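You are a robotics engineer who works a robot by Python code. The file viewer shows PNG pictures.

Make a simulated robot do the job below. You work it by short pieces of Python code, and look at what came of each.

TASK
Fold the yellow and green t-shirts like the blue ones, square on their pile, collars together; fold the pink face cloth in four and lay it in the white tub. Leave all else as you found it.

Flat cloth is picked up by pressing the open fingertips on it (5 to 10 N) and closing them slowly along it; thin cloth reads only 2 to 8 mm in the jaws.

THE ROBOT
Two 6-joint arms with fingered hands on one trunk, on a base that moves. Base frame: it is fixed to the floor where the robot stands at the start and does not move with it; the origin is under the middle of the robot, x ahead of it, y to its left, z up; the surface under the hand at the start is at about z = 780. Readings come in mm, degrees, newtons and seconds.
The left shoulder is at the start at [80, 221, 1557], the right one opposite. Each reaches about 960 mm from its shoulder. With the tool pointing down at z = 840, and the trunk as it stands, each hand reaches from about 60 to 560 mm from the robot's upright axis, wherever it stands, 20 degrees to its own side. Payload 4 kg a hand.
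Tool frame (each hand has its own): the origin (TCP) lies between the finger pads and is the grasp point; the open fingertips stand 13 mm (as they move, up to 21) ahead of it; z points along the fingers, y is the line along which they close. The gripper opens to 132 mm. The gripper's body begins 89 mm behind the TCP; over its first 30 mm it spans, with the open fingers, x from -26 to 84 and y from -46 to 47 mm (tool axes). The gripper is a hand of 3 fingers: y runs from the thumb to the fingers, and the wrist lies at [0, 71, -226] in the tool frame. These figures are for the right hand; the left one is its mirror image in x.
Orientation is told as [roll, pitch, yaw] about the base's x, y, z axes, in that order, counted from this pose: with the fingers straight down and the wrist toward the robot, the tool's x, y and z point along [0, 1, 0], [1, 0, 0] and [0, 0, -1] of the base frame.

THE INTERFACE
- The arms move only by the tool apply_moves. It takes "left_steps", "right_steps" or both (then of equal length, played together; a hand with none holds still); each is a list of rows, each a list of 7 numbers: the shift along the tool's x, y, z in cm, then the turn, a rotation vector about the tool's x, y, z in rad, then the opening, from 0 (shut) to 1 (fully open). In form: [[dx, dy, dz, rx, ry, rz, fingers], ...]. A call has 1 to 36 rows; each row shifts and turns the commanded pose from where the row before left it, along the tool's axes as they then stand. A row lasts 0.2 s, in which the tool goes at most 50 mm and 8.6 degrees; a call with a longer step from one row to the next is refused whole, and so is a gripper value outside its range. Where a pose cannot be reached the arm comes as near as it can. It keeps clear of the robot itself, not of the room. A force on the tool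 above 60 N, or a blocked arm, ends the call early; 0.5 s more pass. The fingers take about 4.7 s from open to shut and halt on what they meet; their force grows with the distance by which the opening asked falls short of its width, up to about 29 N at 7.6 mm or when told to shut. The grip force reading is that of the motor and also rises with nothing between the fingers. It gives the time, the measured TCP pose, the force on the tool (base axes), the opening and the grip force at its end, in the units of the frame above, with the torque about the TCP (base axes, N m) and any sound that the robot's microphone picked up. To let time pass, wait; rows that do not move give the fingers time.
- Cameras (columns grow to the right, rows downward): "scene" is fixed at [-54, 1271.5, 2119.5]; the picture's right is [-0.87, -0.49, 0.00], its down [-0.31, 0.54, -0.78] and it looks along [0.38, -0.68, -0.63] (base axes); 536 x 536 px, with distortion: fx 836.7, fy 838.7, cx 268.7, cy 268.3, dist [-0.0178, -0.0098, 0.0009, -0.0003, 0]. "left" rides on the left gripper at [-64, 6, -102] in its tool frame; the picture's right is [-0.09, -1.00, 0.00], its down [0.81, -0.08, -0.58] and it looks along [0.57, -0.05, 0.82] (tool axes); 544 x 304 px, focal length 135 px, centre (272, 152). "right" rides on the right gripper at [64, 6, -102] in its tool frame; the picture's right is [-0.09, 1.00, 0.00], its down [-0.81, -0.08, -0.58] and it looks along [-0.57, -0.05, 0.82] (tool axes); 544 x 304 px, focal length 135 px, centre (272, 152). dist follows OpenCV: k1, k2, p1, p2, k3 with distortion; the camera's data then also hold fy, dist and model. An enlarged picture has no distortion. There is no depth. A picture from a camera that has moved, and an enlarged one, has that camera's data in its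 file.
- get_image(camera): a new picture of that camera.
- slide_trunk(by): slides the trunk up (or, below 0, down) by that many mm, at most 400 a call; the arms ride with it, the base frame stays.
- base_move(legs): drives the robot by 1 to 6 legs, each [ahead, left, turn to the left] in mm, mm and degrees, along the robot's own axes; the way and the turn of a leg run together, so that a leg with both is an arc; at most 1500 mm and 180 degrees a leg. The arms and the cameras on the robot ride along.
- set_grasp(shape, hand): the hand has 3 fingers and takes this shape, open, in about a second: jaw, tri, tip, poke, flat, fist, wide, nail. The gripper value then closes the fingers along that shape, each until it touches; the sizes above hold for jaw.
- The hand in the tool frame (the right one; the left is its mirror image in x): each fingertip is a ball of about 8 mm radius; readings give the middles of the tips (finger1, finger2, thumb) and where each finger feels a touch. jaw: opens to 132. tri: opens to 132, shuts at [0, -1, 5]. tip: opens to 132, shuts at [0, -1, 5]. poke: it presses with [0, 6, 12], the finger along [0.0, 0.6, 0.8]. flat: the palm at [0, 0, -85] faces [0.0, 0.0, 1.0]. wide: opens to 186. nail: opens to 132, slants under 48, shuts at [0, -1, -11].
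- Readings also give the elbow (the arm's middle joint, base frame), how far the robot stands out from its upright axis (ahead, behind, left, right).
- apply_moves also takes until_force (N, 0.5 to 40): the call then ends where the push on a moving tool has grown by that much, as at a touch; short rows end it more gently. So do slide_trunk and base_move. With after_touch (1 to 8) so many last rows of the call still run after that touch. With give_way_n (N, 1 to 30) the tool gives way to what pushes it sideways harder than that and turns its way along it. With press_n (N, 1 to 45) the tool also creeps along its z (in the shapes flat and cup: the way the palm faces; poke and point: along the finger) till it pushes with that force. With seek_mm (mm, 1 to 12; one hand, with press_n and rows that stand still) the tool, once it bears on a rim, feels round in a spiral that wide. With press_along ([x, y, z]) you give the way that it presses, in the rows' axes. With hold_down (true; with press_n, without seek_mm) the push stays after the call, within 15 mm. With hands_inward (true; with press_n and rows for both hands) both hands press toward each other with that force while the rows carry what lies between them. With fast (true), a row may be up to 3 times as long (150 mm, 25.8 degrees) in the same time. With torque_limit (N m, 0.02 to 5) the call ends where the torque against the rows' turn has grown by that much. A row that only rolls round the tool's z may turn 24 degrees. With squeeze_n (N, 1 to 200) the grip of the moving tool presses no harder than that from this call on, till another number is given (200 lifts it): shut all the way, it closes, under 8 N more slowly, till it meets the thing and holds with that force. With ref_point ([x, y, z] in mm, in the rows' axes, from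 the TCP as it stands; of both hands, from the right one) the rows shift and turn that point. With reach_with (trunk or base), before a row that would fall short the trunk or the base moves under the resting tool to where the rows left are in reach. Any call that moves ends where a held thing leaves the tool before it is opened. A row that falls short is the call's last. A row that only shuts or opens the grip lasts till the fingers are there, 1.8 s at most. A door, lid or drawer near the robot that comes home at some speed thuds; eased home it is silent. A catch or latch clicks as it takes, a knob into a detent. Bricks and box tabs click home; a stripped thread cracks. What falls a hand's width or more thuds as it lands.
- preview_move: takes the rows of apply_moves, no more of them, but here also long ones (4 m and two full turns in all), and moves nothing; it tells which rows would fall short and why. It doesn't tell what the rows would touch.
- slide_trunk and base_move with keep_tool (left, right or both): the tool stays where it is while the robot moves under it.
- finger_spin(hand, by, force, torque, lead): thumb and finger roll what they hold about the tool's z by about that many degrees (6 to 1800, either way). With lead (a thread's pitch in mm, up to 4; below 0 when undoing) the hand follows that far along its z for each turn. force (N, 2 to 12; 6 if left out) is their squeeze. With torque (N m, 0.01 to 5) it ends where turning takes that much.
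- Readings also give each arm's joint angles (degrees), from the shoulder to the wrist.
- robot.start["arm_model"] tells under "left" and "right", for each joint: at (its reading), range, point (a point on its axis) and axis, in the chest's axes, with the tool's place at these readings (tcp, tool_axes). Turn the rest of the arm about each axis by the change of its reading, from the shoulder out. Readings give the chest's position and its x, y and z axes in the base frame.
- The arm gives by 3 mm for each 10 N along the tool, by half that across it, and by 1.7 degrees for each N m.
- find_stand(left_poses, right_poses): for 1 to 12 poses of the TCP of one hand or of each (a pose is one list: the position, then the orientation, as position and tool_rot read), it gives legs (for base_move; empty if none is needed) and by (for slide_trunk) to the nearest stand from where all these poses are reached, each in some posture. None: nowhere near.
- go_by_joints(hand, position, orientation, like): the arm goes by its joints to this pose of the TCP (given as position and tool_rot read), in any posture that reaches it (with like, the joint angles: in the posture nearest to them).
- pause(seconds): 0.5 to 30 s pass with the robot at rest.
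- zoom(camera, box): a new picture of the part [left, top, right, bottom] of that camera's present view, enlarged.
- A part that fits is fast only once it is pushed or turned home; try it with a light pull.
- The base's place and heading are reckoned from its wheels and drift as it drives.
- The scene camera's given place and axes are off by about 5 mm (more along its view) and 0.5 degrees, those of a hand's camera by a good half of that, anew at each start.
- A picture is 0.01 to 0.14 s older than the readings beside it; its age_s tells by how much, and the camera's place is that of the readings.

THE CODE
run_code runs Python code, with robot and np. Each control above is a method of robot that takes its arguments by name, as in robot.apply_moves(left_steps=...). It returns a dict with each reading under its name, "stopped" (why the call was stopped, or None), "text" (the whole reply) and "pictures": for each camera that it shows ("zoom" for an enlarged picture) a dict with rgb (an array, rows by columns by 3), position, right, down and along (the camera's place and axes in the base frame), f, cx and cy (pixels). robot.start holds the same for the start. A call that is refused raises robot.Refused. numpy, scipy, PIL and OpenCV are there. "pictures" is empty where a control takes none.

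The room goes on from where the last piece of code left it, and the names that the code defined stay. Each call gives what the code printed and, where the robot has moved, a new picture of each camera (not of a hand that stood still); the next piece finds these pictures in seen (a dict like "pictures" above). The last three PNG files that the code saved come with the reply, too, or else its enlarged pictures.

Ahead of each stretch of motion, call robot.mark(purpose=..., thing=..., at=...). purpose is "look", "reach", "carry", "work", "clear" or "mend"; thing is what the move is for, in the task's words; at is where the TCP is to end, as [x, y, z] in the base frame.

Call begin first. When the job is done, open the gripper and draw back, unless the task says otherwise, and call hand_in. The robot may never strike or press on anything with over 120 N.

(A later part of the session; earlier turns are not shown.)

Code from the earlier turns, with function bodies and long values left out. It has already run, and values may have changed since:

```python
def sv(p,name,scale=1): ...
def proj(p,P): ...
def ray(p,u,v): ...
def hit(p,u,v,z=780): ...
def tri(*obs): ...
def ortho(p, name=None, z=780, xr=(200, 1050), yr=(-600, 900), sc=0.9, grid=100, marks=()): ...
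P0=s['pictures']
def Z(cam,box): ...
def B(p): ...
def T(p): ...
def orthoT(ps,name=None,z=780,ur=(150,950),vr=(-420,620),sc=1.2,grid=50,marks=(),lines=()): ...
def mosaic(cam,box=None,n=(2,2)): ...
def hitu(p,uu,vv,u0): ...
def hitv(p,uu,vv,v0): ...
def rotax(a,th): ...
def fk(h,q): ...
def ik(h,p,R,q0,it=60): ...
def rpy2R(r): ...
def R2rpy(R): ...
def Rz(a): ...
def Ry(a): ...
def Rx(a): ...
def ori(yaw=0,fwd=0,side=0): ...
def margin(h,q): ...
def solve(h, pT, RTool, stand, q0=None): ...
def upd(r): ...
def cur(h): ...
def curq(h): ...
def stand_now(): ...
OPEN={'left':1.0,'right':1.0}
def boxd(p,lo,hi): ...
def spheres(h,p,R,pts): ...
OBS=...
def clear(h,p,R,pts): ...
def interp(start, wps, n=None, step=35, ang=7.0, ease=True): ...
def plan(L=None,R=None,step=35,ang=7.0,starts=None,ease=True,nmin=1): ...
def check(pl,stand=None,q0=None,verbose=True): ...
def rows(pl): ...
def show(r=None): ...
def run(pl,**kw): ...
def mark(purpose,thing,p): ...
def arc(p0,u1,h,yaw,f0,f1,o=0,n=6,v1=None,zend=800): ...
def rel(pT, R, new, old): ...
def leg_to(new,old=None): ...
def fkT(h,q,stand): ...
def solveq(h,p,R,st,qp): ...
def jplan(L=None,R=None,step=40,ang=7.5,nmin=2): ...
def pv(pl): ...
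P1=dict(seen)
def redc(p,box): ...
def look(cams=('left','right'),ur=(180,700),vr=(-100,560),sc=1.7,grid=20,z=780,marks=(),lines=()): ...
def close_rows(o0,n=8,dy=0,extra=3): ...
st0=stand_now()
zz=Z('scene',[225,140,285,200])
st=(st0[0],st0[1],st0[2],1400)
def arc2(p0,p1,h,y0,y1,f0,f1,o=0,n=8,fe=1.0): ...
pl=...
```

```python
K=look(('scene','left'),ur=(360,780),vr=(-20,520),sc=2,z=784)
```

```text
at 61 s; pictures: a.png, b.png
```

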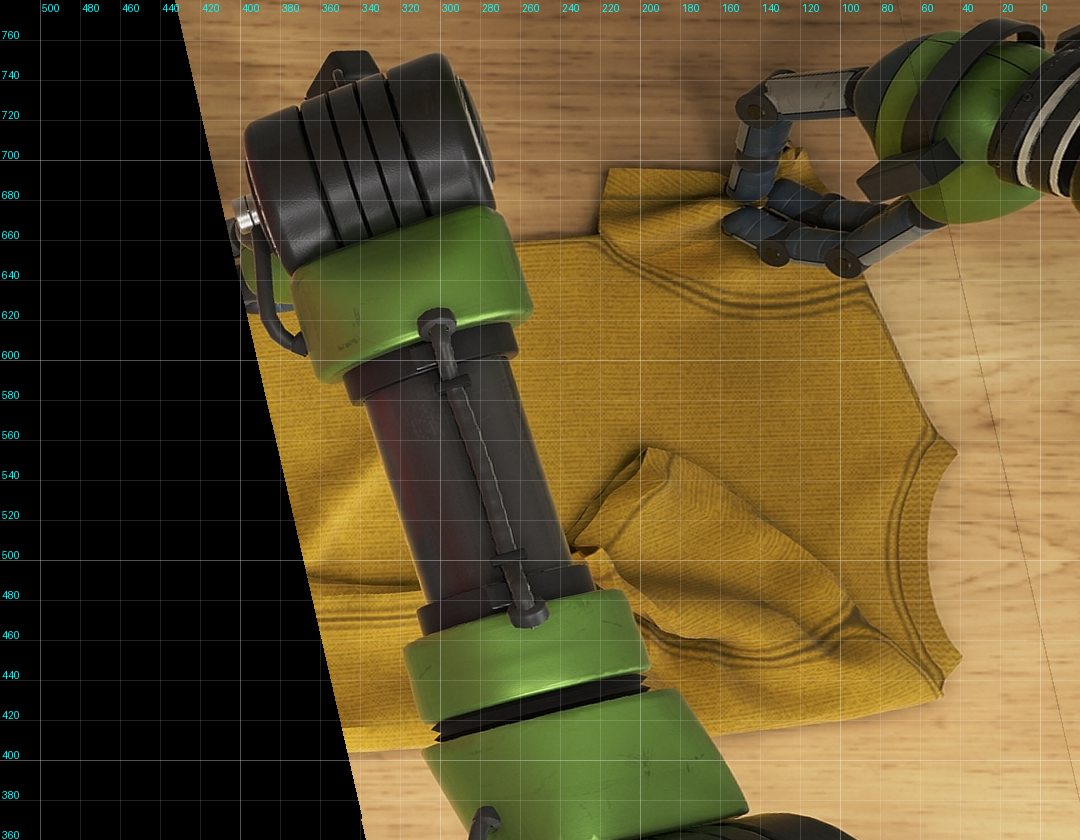

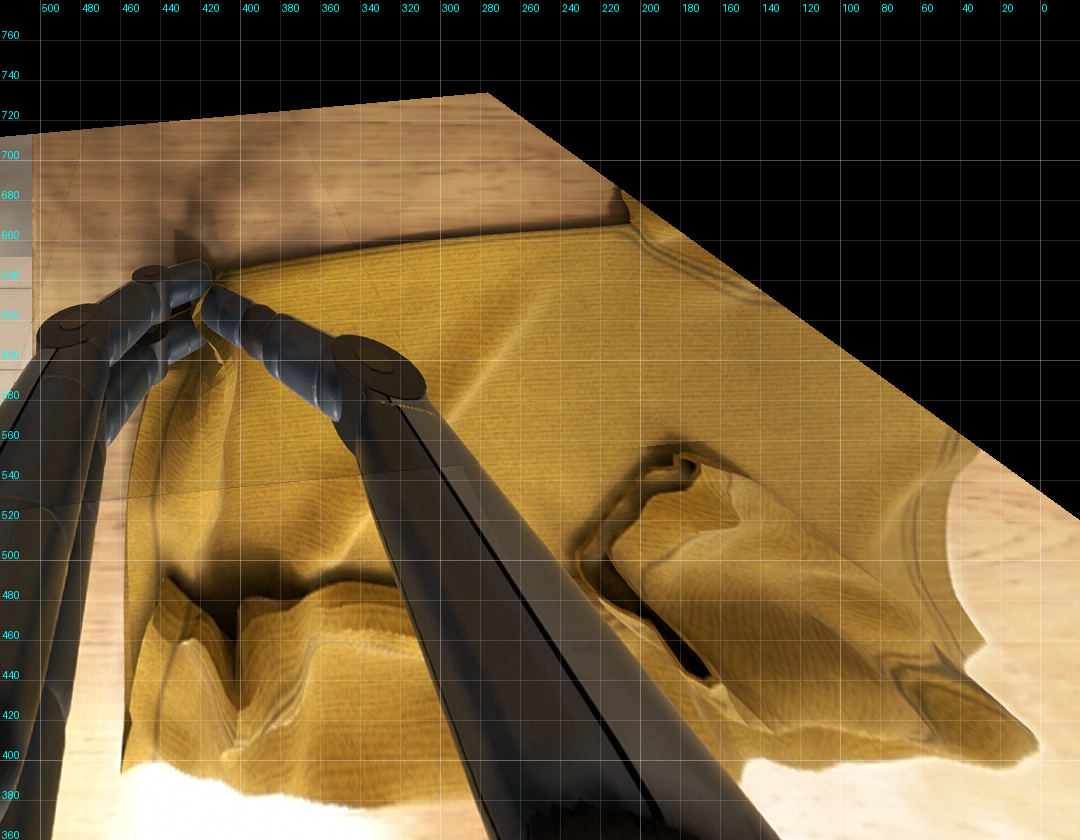

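```python
cl,cr=cur('left')[0],cur('right')[0]
pl=plan(arc2(cl,[538,422,815],28,90,90,0,72),arc2(cr,[512,152,818],58,-142,-108,0,45,fe=0.8),step=20,ang=6);check(pl)
if pv(pl):
    mark('work','yellow t-shirt',[512,152,818])
    r=run(pl);show()
    K=look(('scene','left','right'),ur=(360,720),vr=(-20,520),sc=2,z=788)
```

```text
left {'n': 14, 'err': np.float64(0.0), 'margin': 23, 'jump': 11, 'clear': (26, 'table', 14), 'q': array([ 22., -13.,  83.,  83., -67.,  -4.])}
right {'n': 14, 'err': np.float64(0.0), 'margin': 17, 'jump': 7, 'clear': (37, 'shelf', 1), 'q': array([-32., -19., 102.,  10., -17., 122.])}
arm-arm 188
['every row is in reach']
left [537.1 420.7 812.7] z [ 0.95 -0.   -0.31] y [-0.    1.   -0.01] F [-0.7, 0.3, 2.2] gap 7.8 gf 28.5 q [ 22. -13.  83.  83. -67.  -4.]
right [510.5 151.  814.6] z [ 0.7   0.   -0.71] y [-0.21 -0.95 -0.22] F [1.5, -0.9, -0.4] gap 9.3 gf 28.6 q [-32. -19. 101.  11. -17. 121.]
stand [  38.7  140.3    6.4 1409.6] t 64.8 stopped None
at 65 s; pictures: scene, right, left, a.png, b.png, c.png
```

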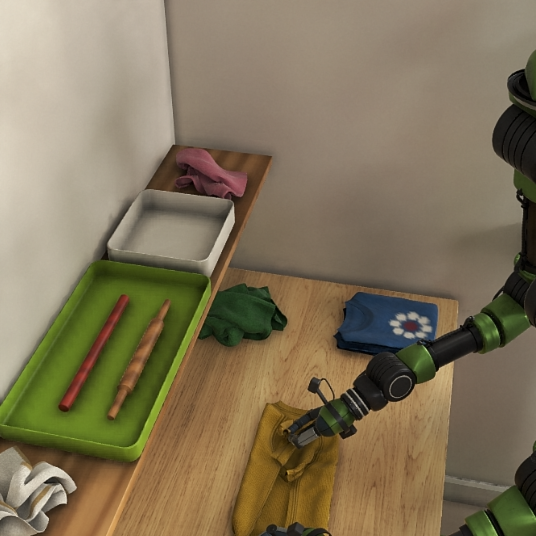

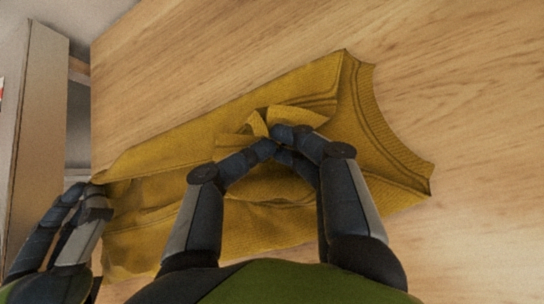

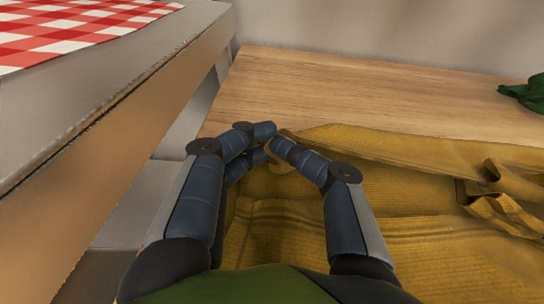

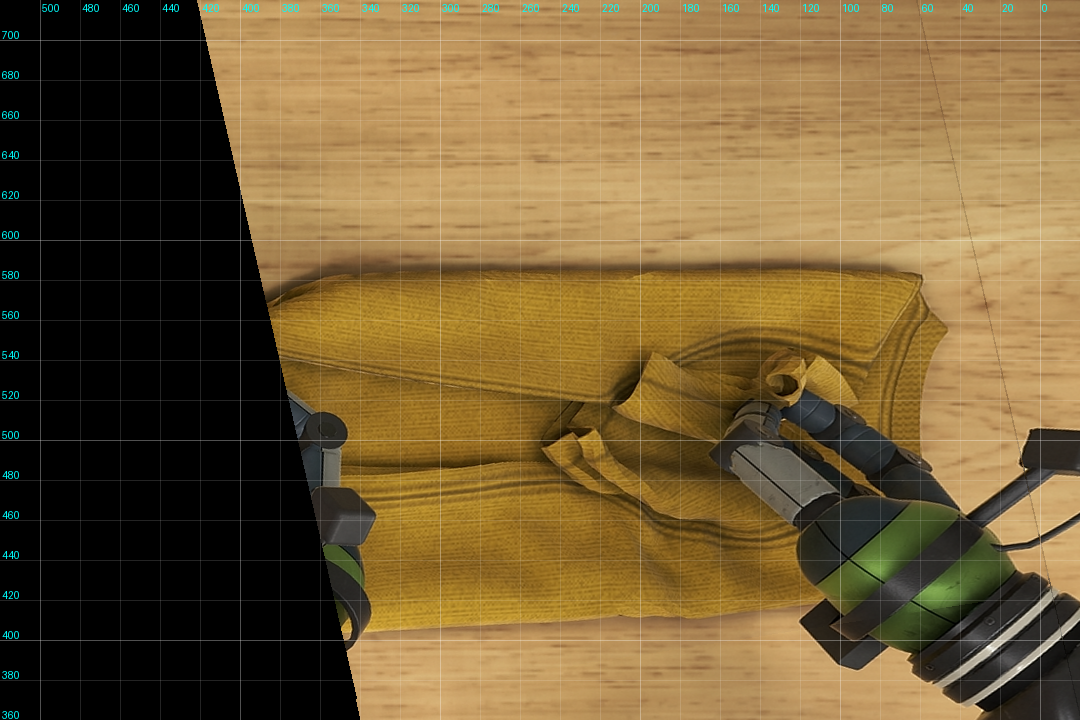

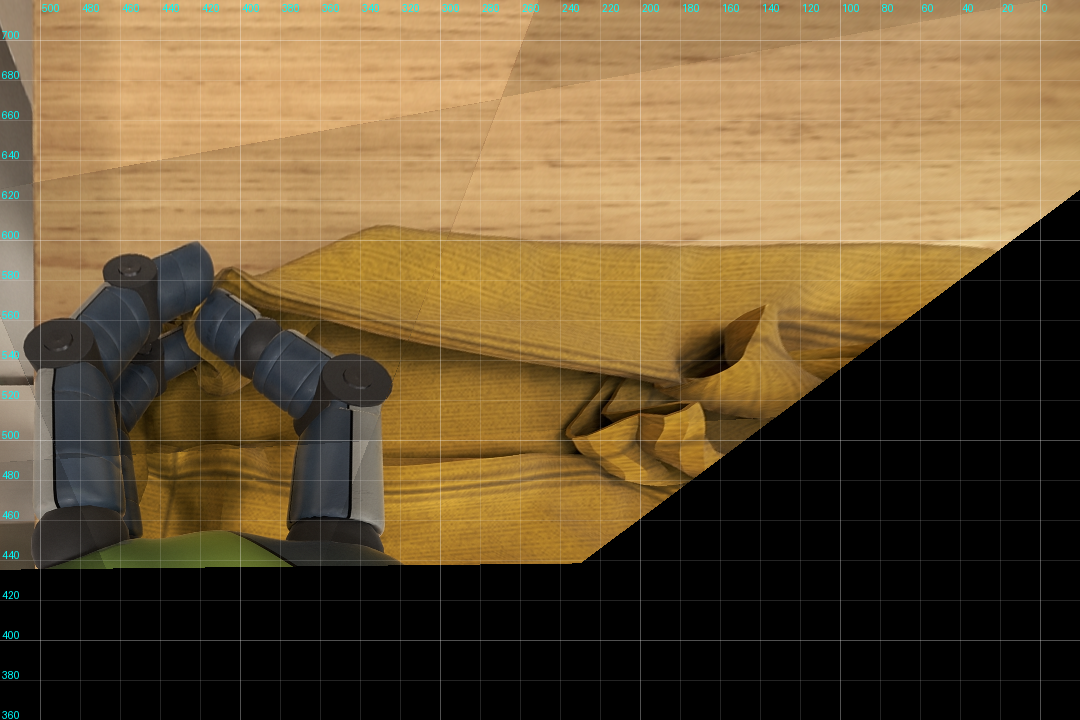

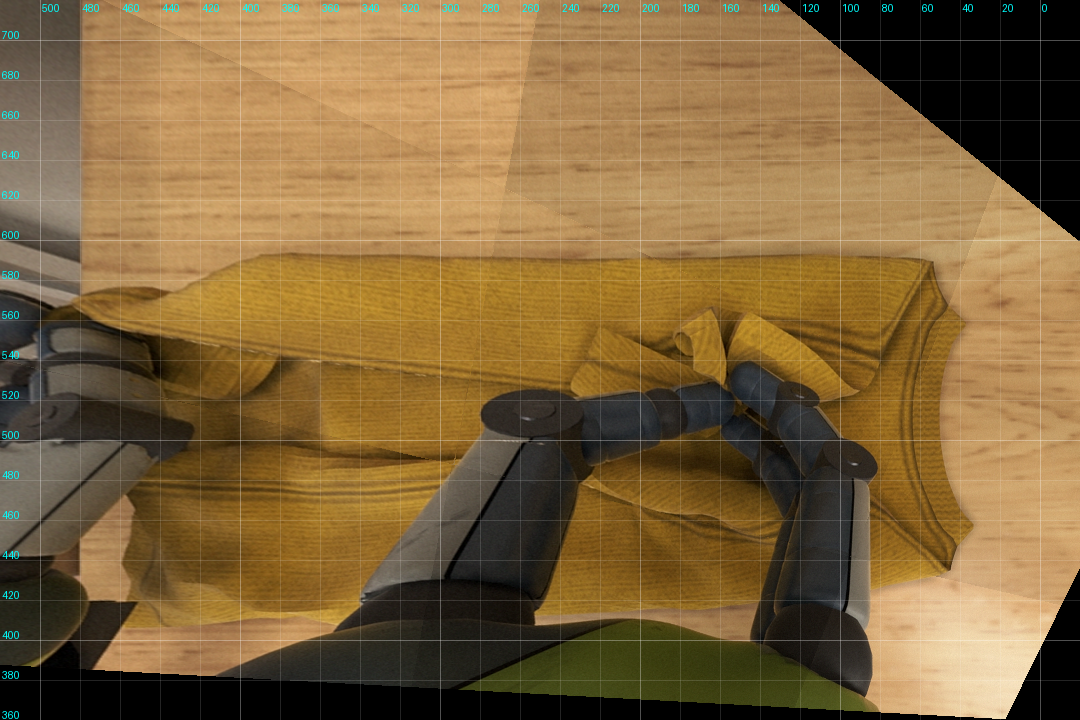

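```python
OBS['counter']=([385,512,790],[930,1200,865])
cl,cr=cur('left')[0],cur('right')[0]
mark('clear','yellow t-shirt',[440,165,880])
r=upd(robot.apply_moves(left_steps=[[0,0,0,0,0,0,0.25]],right_steps=[[0,0,0,0,0,0,0.22]]));OPEN.update(left=.25,right=.22)
pl=plan([(cl+[-18,0,4],ori(90,68),0.25),(cl+[-45,0,12],ori(90,60),0.25),([480,410,870],ori(90,25),0.2)],
        [(cr+[-22,6,2],ori(-105,35),0.22),(cr+[-62,18,2],ori(-100,20),0.22),([440,170,875],ori(-90,8),0.2)],step=22);check(pl)
r=run(pl);show()
K=look(('scene','left','right'),ur=(360,660),vr=(-20,520),sc=2,z=790)
```

```text
left {'n': 10, 'err': np.float64(0.0), 'margin': 20, 'jump': 11, 'clear': (10, 'counter', 0), 'q': array([ 15., -10., 113.,  46., -95.,  67.])}
right {'n': 10, 'err': np.float64(0.0), 'margin': 31, 'jump': 9, 'clear': (50, 'table', 0), 'q': array([-26.,  -9., 116.,  30., -79., 121.])}
arm-arm 155
left [479.8 410.3 870.3] z [ 0.43  0.   -0.9 ] y [-0.01  1.    0.  ] F [-0.1, 0.7, 0.4] gap 25.8 gf 0.0 q [ 15. -10. 114.  46. -95.  67.]
right [440.3 170.6 874.9] z [ 0.14 -0.   -0.99] y [ 0. -1.  0.] F [0.9, -0.3, -1.4] gap 27.6 gf 0.0 q [-27.  -9. 116.  29. -79. 122.]
stand [  38.7  140.3    6.4 1409.6] t 68.7 stopped None
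at 69 s; pictures: scene, right, left, a.png, b.png, c.png
```

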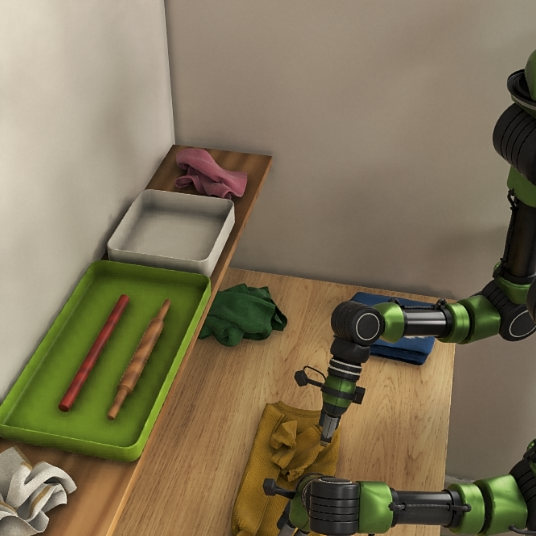

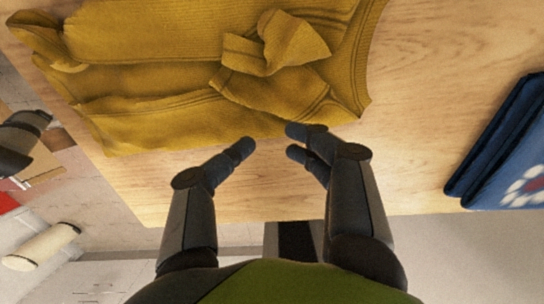

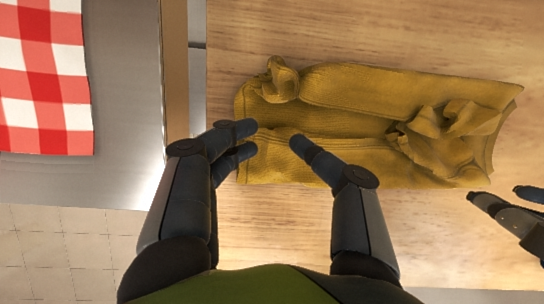

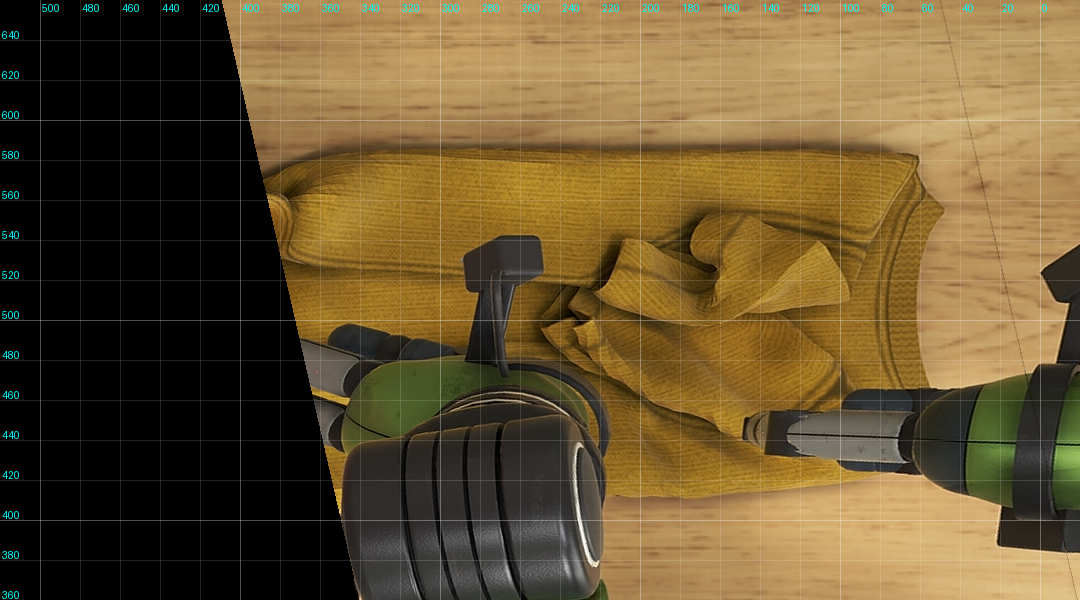

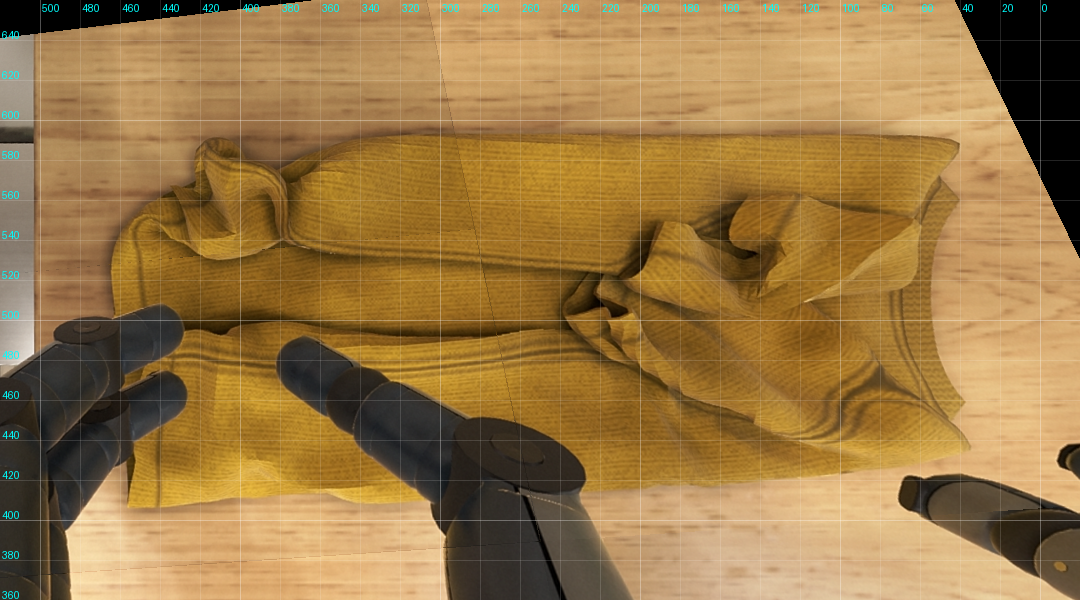

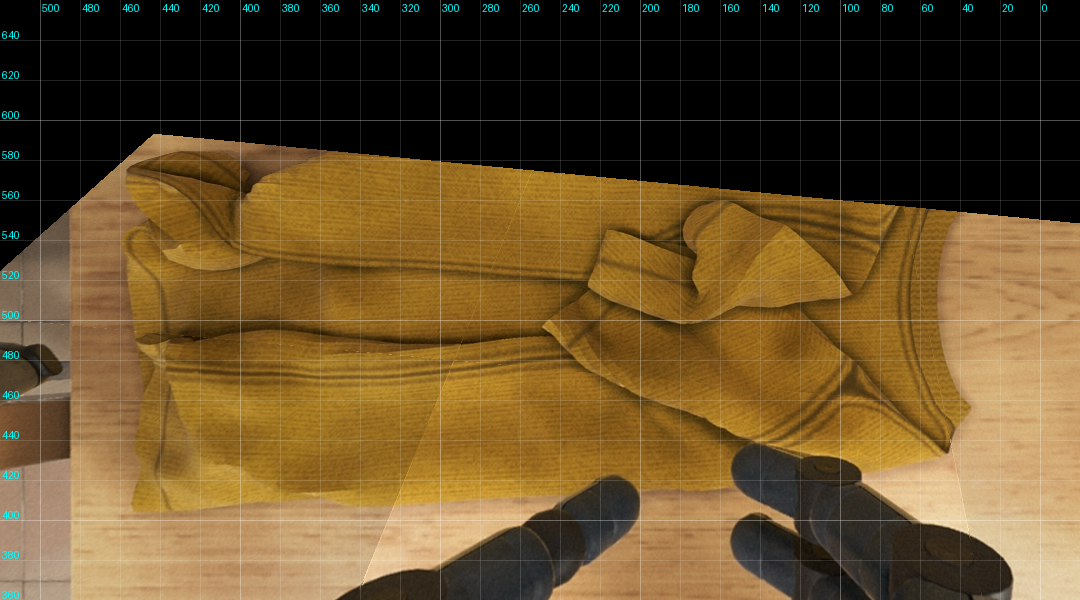

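```python
a=Z('right',[205,0,355,110]);b=Z('left',[220,45,340,130]);c=Z('right',[0,0,110,90])
sv(a,'a.png',2);sv(b,'b.png',2);sv(c,'c.png',2)
```

```text
at 69 s; pictures: a.png, b.png, c.png
```

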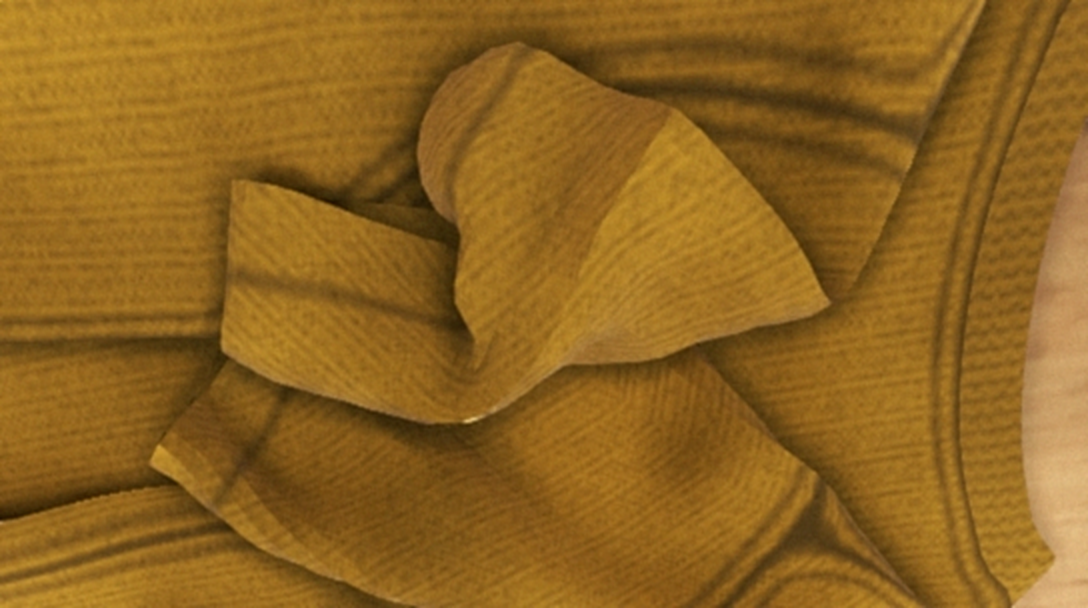

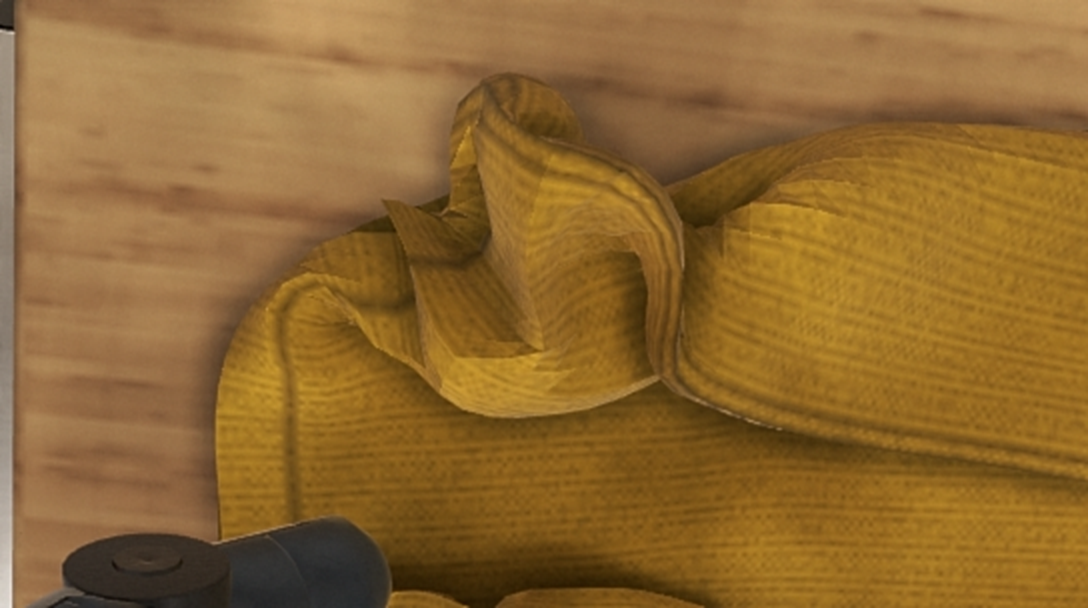

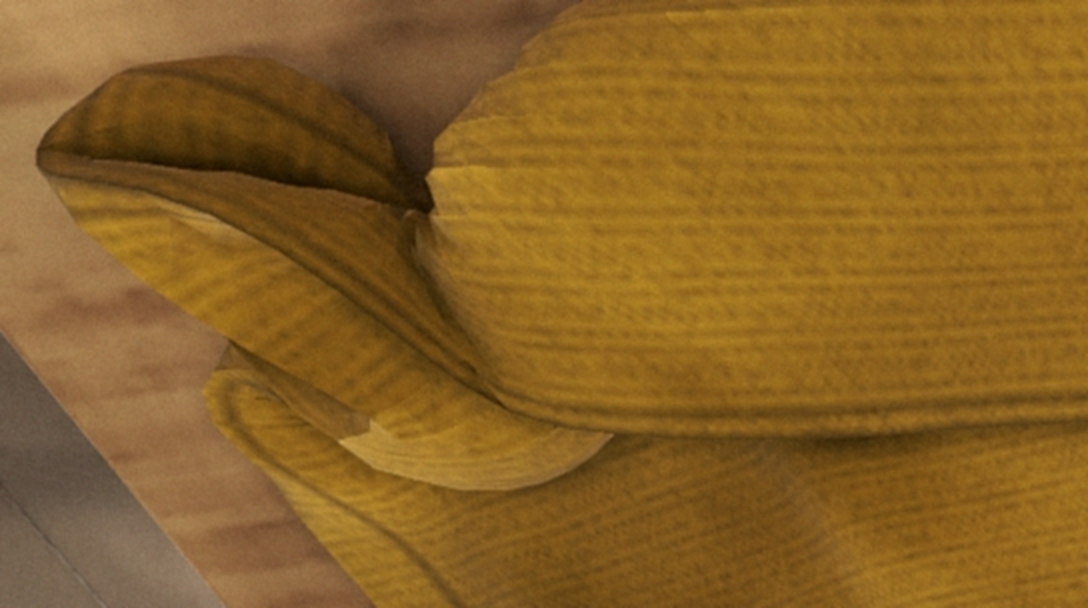

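```python
mark('mend','yellow t-shirt',[460,170,815])
pl=plan([([545,412,860],ori(95,10),0.06),([562,412,835],ori(100,0),0.06),([562,412,804],ori(100,0),0.06)],
        [([545,160,865],ori(-90,10),0.12),([590,156,845],ori(-90,5),0.12),([588,156,815],ori(-90,5),0.12)],step=30);check(pl)
r=run(pl)
pl=plan([([558,414,803],ori(100,0),0.3),([550,416,802],ori(100,0),0.55)],[([530,160,817],ori(-90,8),0.12),([462,170,816],ori(-90,15),0.12)],step=13);check(pl)
r=run(pl)
pl=plan([([548,416,830],ori(100,0),0.55),([530,405,880],ori(92,12),0.3)],[([448,172,830],ori(-90,15),0.12),([470,150,885],ori(-90,15),0.2)],step=30);check(pl)
r=run(pl);show()
K=look(('scene','left','right'),ur=(360,660),vr=(-20,520),sc=2,z=790)
```

```text
left {'n': 8, 'err': np.float64(0.0), 'margin': 16, 'jump': 7, 'clear': (56, 'table', 8), 'q': array([  8.,  14.,  78.,  40., -94.,  88.])}
right {'n': 8, 'err': np.float64(0.0), 'margin': 31, 'jump': 8, 'clear': (48, 'shelf', 6), 'q': array([-14.,  11.,  84.,  37., -77., 106.])}
arm-arm 154
left {'n': 11, 'err': np.float64(0.0), 'margin': 20, 'jump': 0, 'clear': (54, 'table', 9), 'q': array([  8.,  12.,  80.,  40., -95.,  88.])}
right {'n': 11, 'err': np.float64(0.1), 'margin': 38, 'jump': 3, 'clear': (60, 'shelf', 0), 'q': array([-27., -11., 107.,  29., -64., 113.])}
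arm-arm 170
left {'n': 5, 'err': np.float64(0.0), 'margin': 13, 'jump': 6, 'clear': (54, 'table', 0), 'q': array([   9.,    4.,  103.,   43., -102.,   83.])}
right {'n': 5, 'err': np.float64(0.1), 'margin': 29, 'jump': 5, 'clear': (67, 'table', 0), 'q': array([-23., -10., 118.,  29., -76., 115.])}
arm-arm 177
left [530.2 404.5 880.6] z [ 0.2   0.   -0.98] y [-0.03  1.   -0.01] F [0.5, 0.7, 0.2] gap 34.5 gf 0.1 q [   9.    4.  103.   43. -103.   84.]
right [469.4 150.  885. ] z [ 0.26 -0.   -0.97] y [ 0. -1.  0.] F [0.0, 0.3, -1.6] gap 25.5 gf 0.0 q [-23. -10. 118.  28. -76. 115.]
stand [  38.7  140.3    6.4 1409.6] t 75.3 stopped None
at 75 s; pictures: scene, right, left, a.png, b.png, c.png
```

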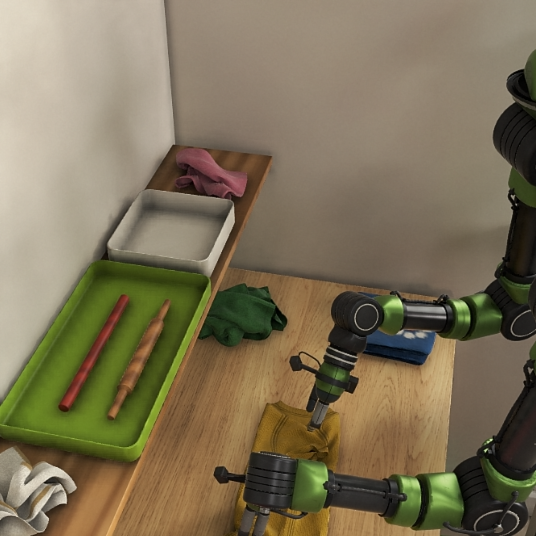

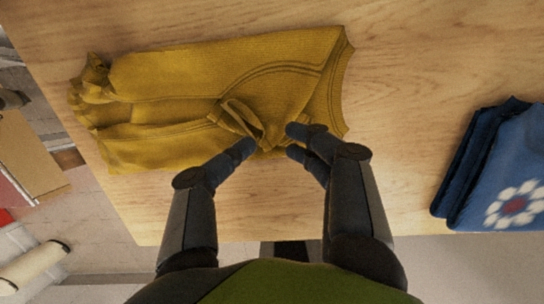

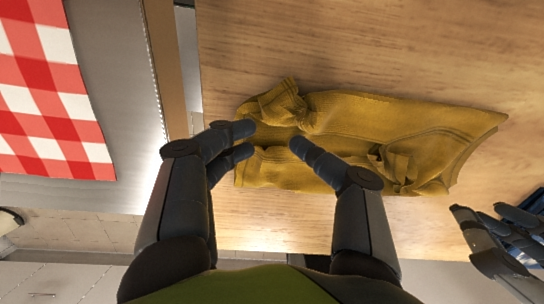

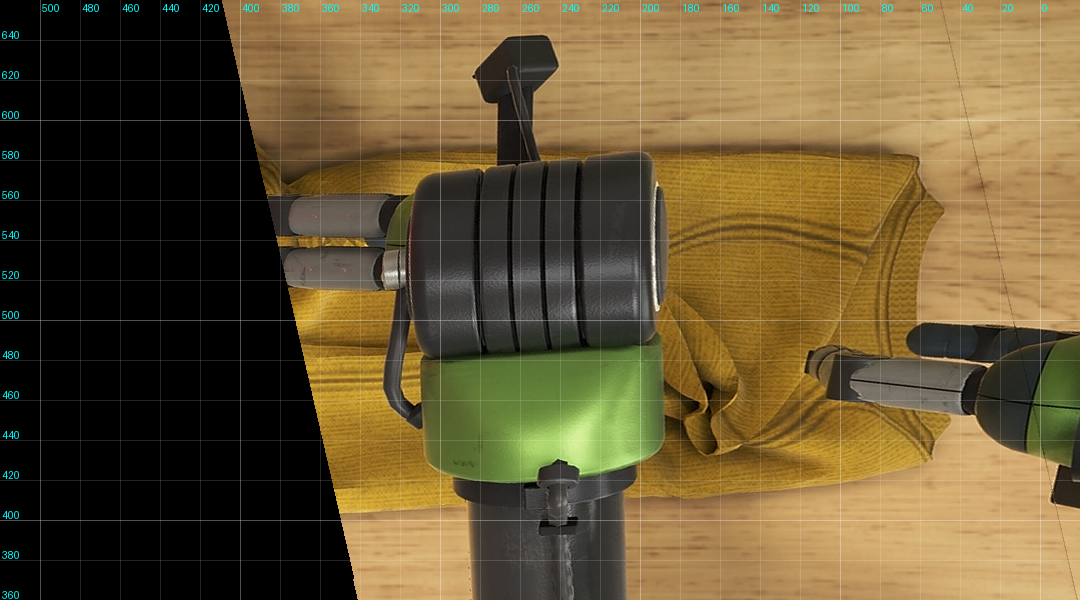

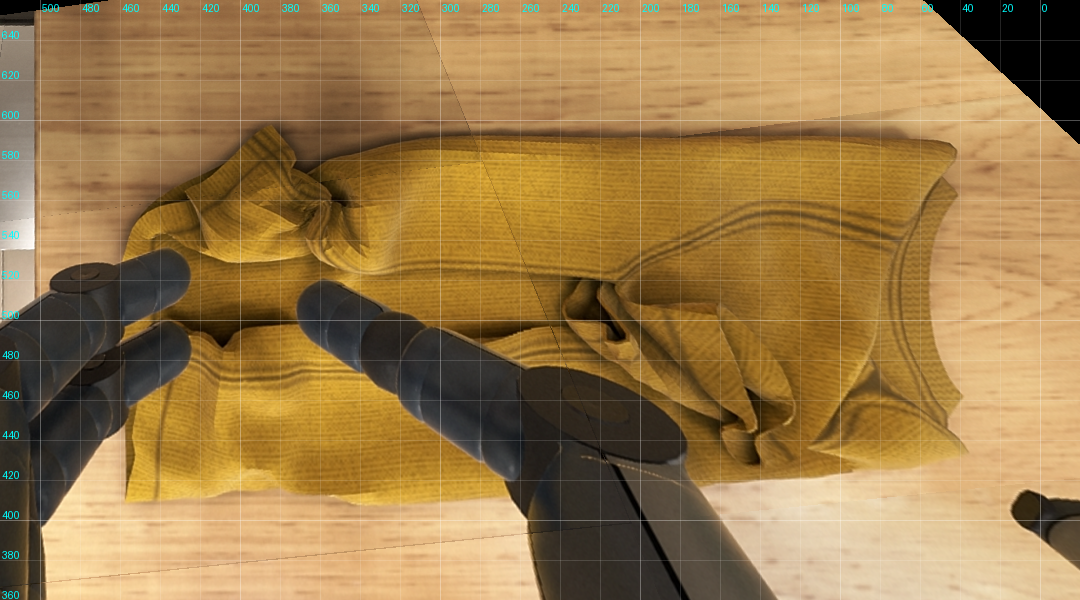

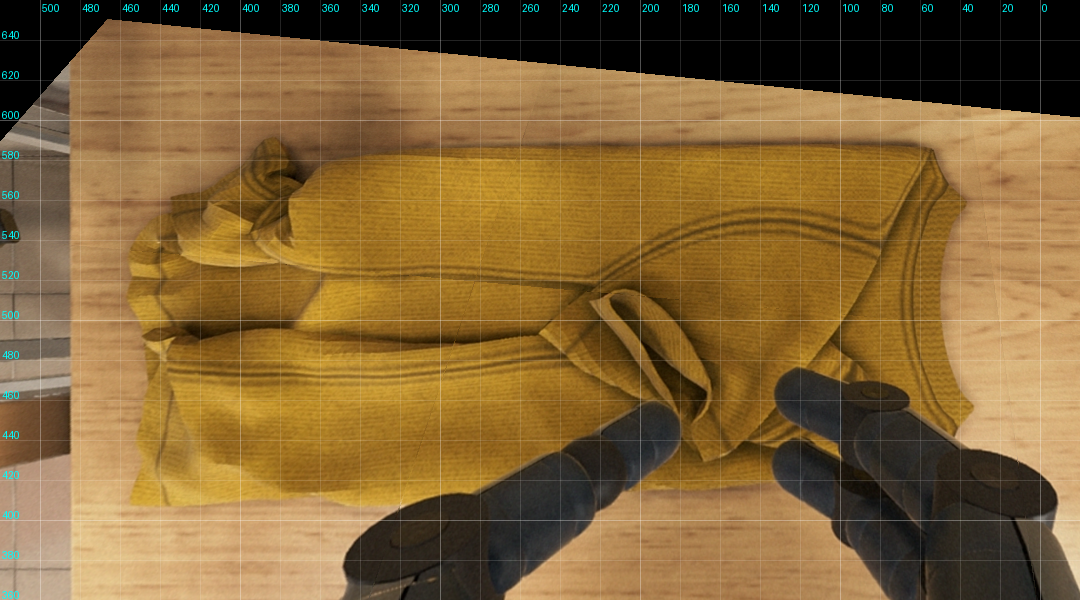

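```python
b=Z('left',[225,65,335,145]);c=Z('right',[55,40,145,120]);a=Z('right',[195,80,305,165])
sv(a,'a.png',2);sv(b,'b.png',2);sv(c,'c.png',2)
```

```text
at 75 s; pictures: a.png, b.png, c.png
```

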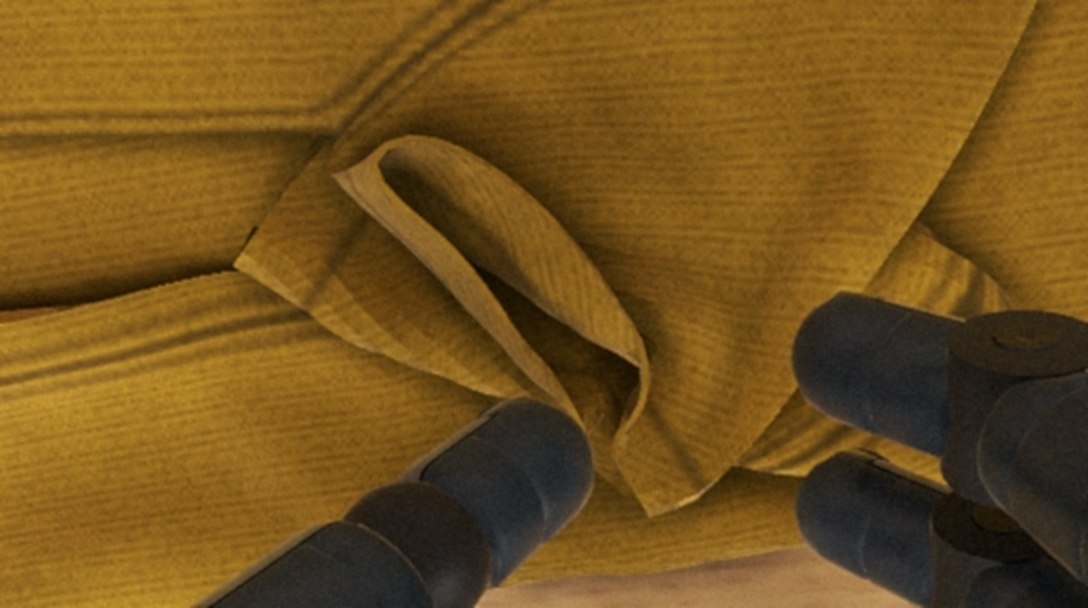

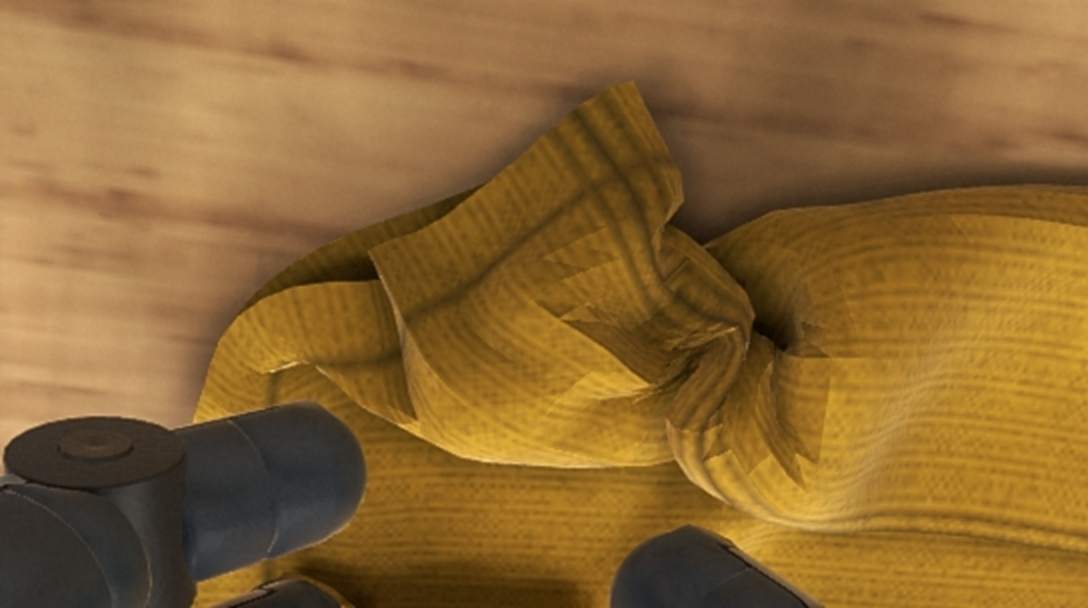

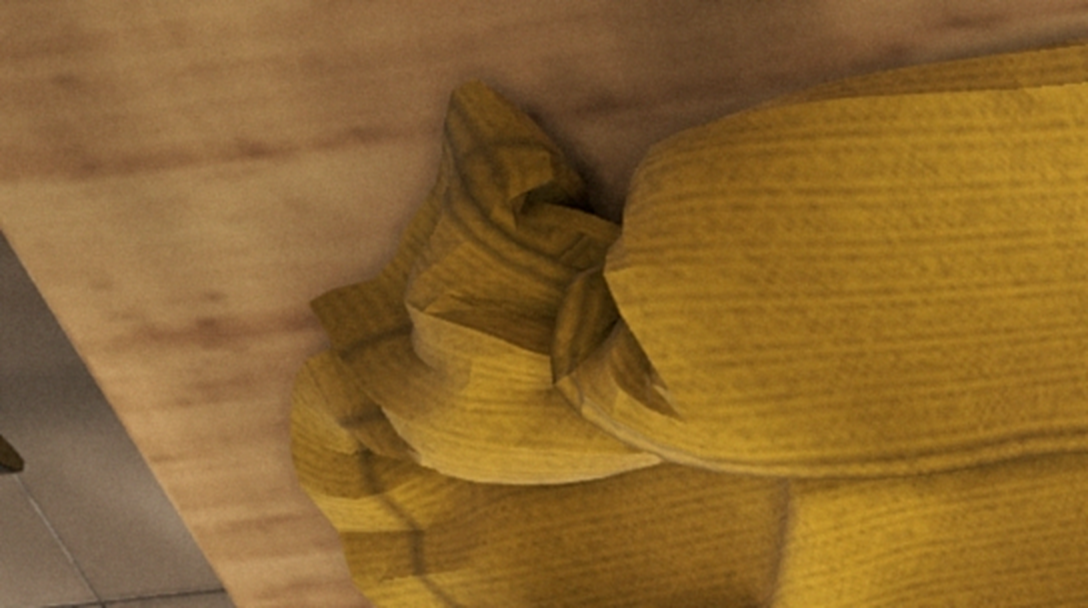

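```python
def vz_line(obs):
    # intersect, in the v-z plane, rays to a line that runs along u
    A=np.zeros((2,2));b_=np.zeros(2)
    for p,u_,v_ in obs:
        d=T(ray(p,u_,v_))[1:];d/=np.linalg.norm(d);M=np.eye(2)-np.outer(d,d);A+=M;b_+=M@T(p['position'])[1:]
    return np.linalg.solve(A,b_)
Lk=K['left'][0]
print('top edge',vz_line([(Lk,152,50),(P1['left'],62,140)]),'bottom',vz_line([(Lk,176,50),(P1['left'],70,113)]))
sv(Z('left',[100,0,230,160]),'a.png',2);sv(P1['left']['rgb'][40:220,0:200],'b.png',4)
pl=plan([([590,385,850],ori(100,5),0.08),([617,366,825],ori(100,0),0.08),([616,367,801],ori(100,0),0.08)],None,step=30);check(pl)
p2=plan([([596,384,806],ori(100,0),0.08),([560,414,811],ori(100,3,5),0.08),([512,450,806],ori(100,8,12),0.08),([502,452,830],ori(100,8,12),0.08),([490,400,880],ori(95,12),0.3)],None,step=15,starts={'left':([616,367,801],ori(100,0),0.08)});check(p2,q0={'left':None})
```

```text
top edge [525.87982258 834.18179501] bottom [533.57980241 782.38389158]
left {'n': 6, 'err': np.float64(0.0), 'margin': 13, 'jump': 9, 'clear': (29, 'shelf', 4), 'q': array([  1.,  22.,  66.,  40., -87.,  91.])}
left {'n': 17, 'err': np.float64(0.1), 'margin': 14, 'jump': 4, 'clear': (42, 'shelf', 0), 'q': array([  10.,   -3.,  110.,   44., -101.,   85.])}
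at 75 s; pictures: a.png, b.png
```

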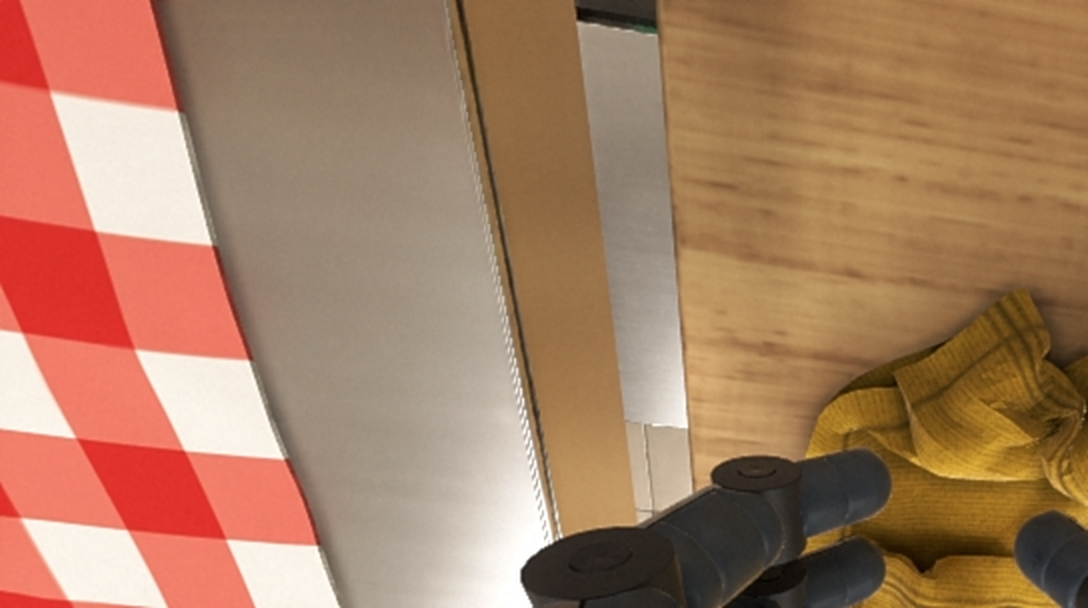

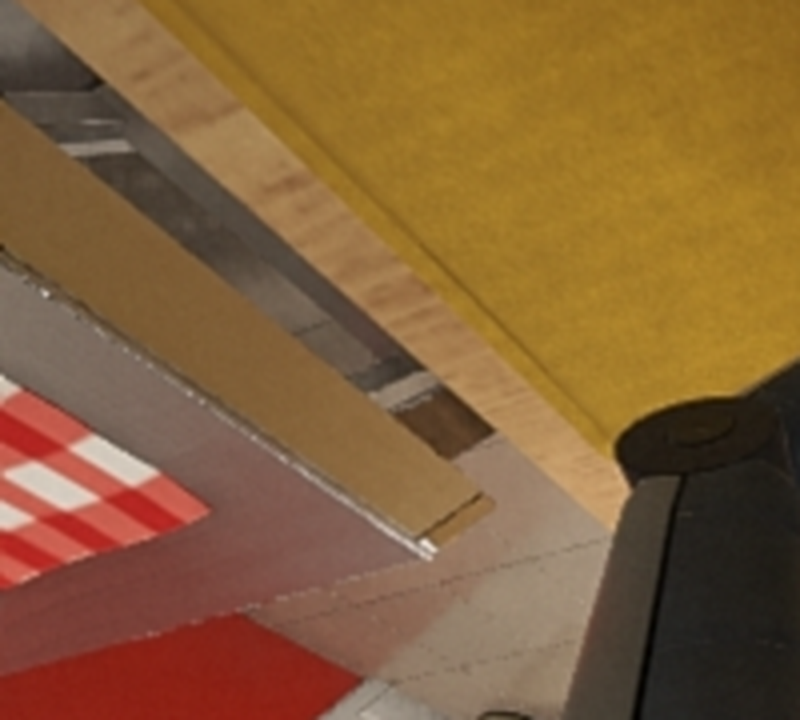

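```python
OBS['counter']=([400,518,780],[930,1200,848])
mark('mend','yellow t-shirt',[512,450,806])
r=run(pl)
p2=plan([([596,384,806],ori(100,0),0.08),([560,414,811],ori(100,3,5),0.08),([512,450,806],ori(100,8,12),0.08),([502,452,830],ori(100,8,12),0.08),([490,405,880],ori(95,15),0.3)],None,step=15)
r=run(p2);show()
K=look(('left','right'),ur=(360,660),vr=(-20,520),sc=2,z=790)
sv(Z('left',[215,40,345,140]),'c.png',2)
```

```text
left [489.9 405.4 880.5] z [ 0.26 -0.   -0.97] y [-0.08  1.   -0.02] F [0.0, 0.9, 0.5] gap 39.6 gf 0.2 q [  12.   -4.  111.   44. -100.   82.]
right [469.3 149.9 885. ] z [ 0.26 -0.   -0.97] y [ 0. -1.  0.] F [-0.3, 0.4, -1.2] gap 25.5 gf 0.0 q [-23. -10. 118.  28. -76. 115.]
stand [  38.7  140.3    6.4 1409.6] t 81.2 stopped None
at 81 s; pictures: scene, left, a.png, b.png, c.png
```

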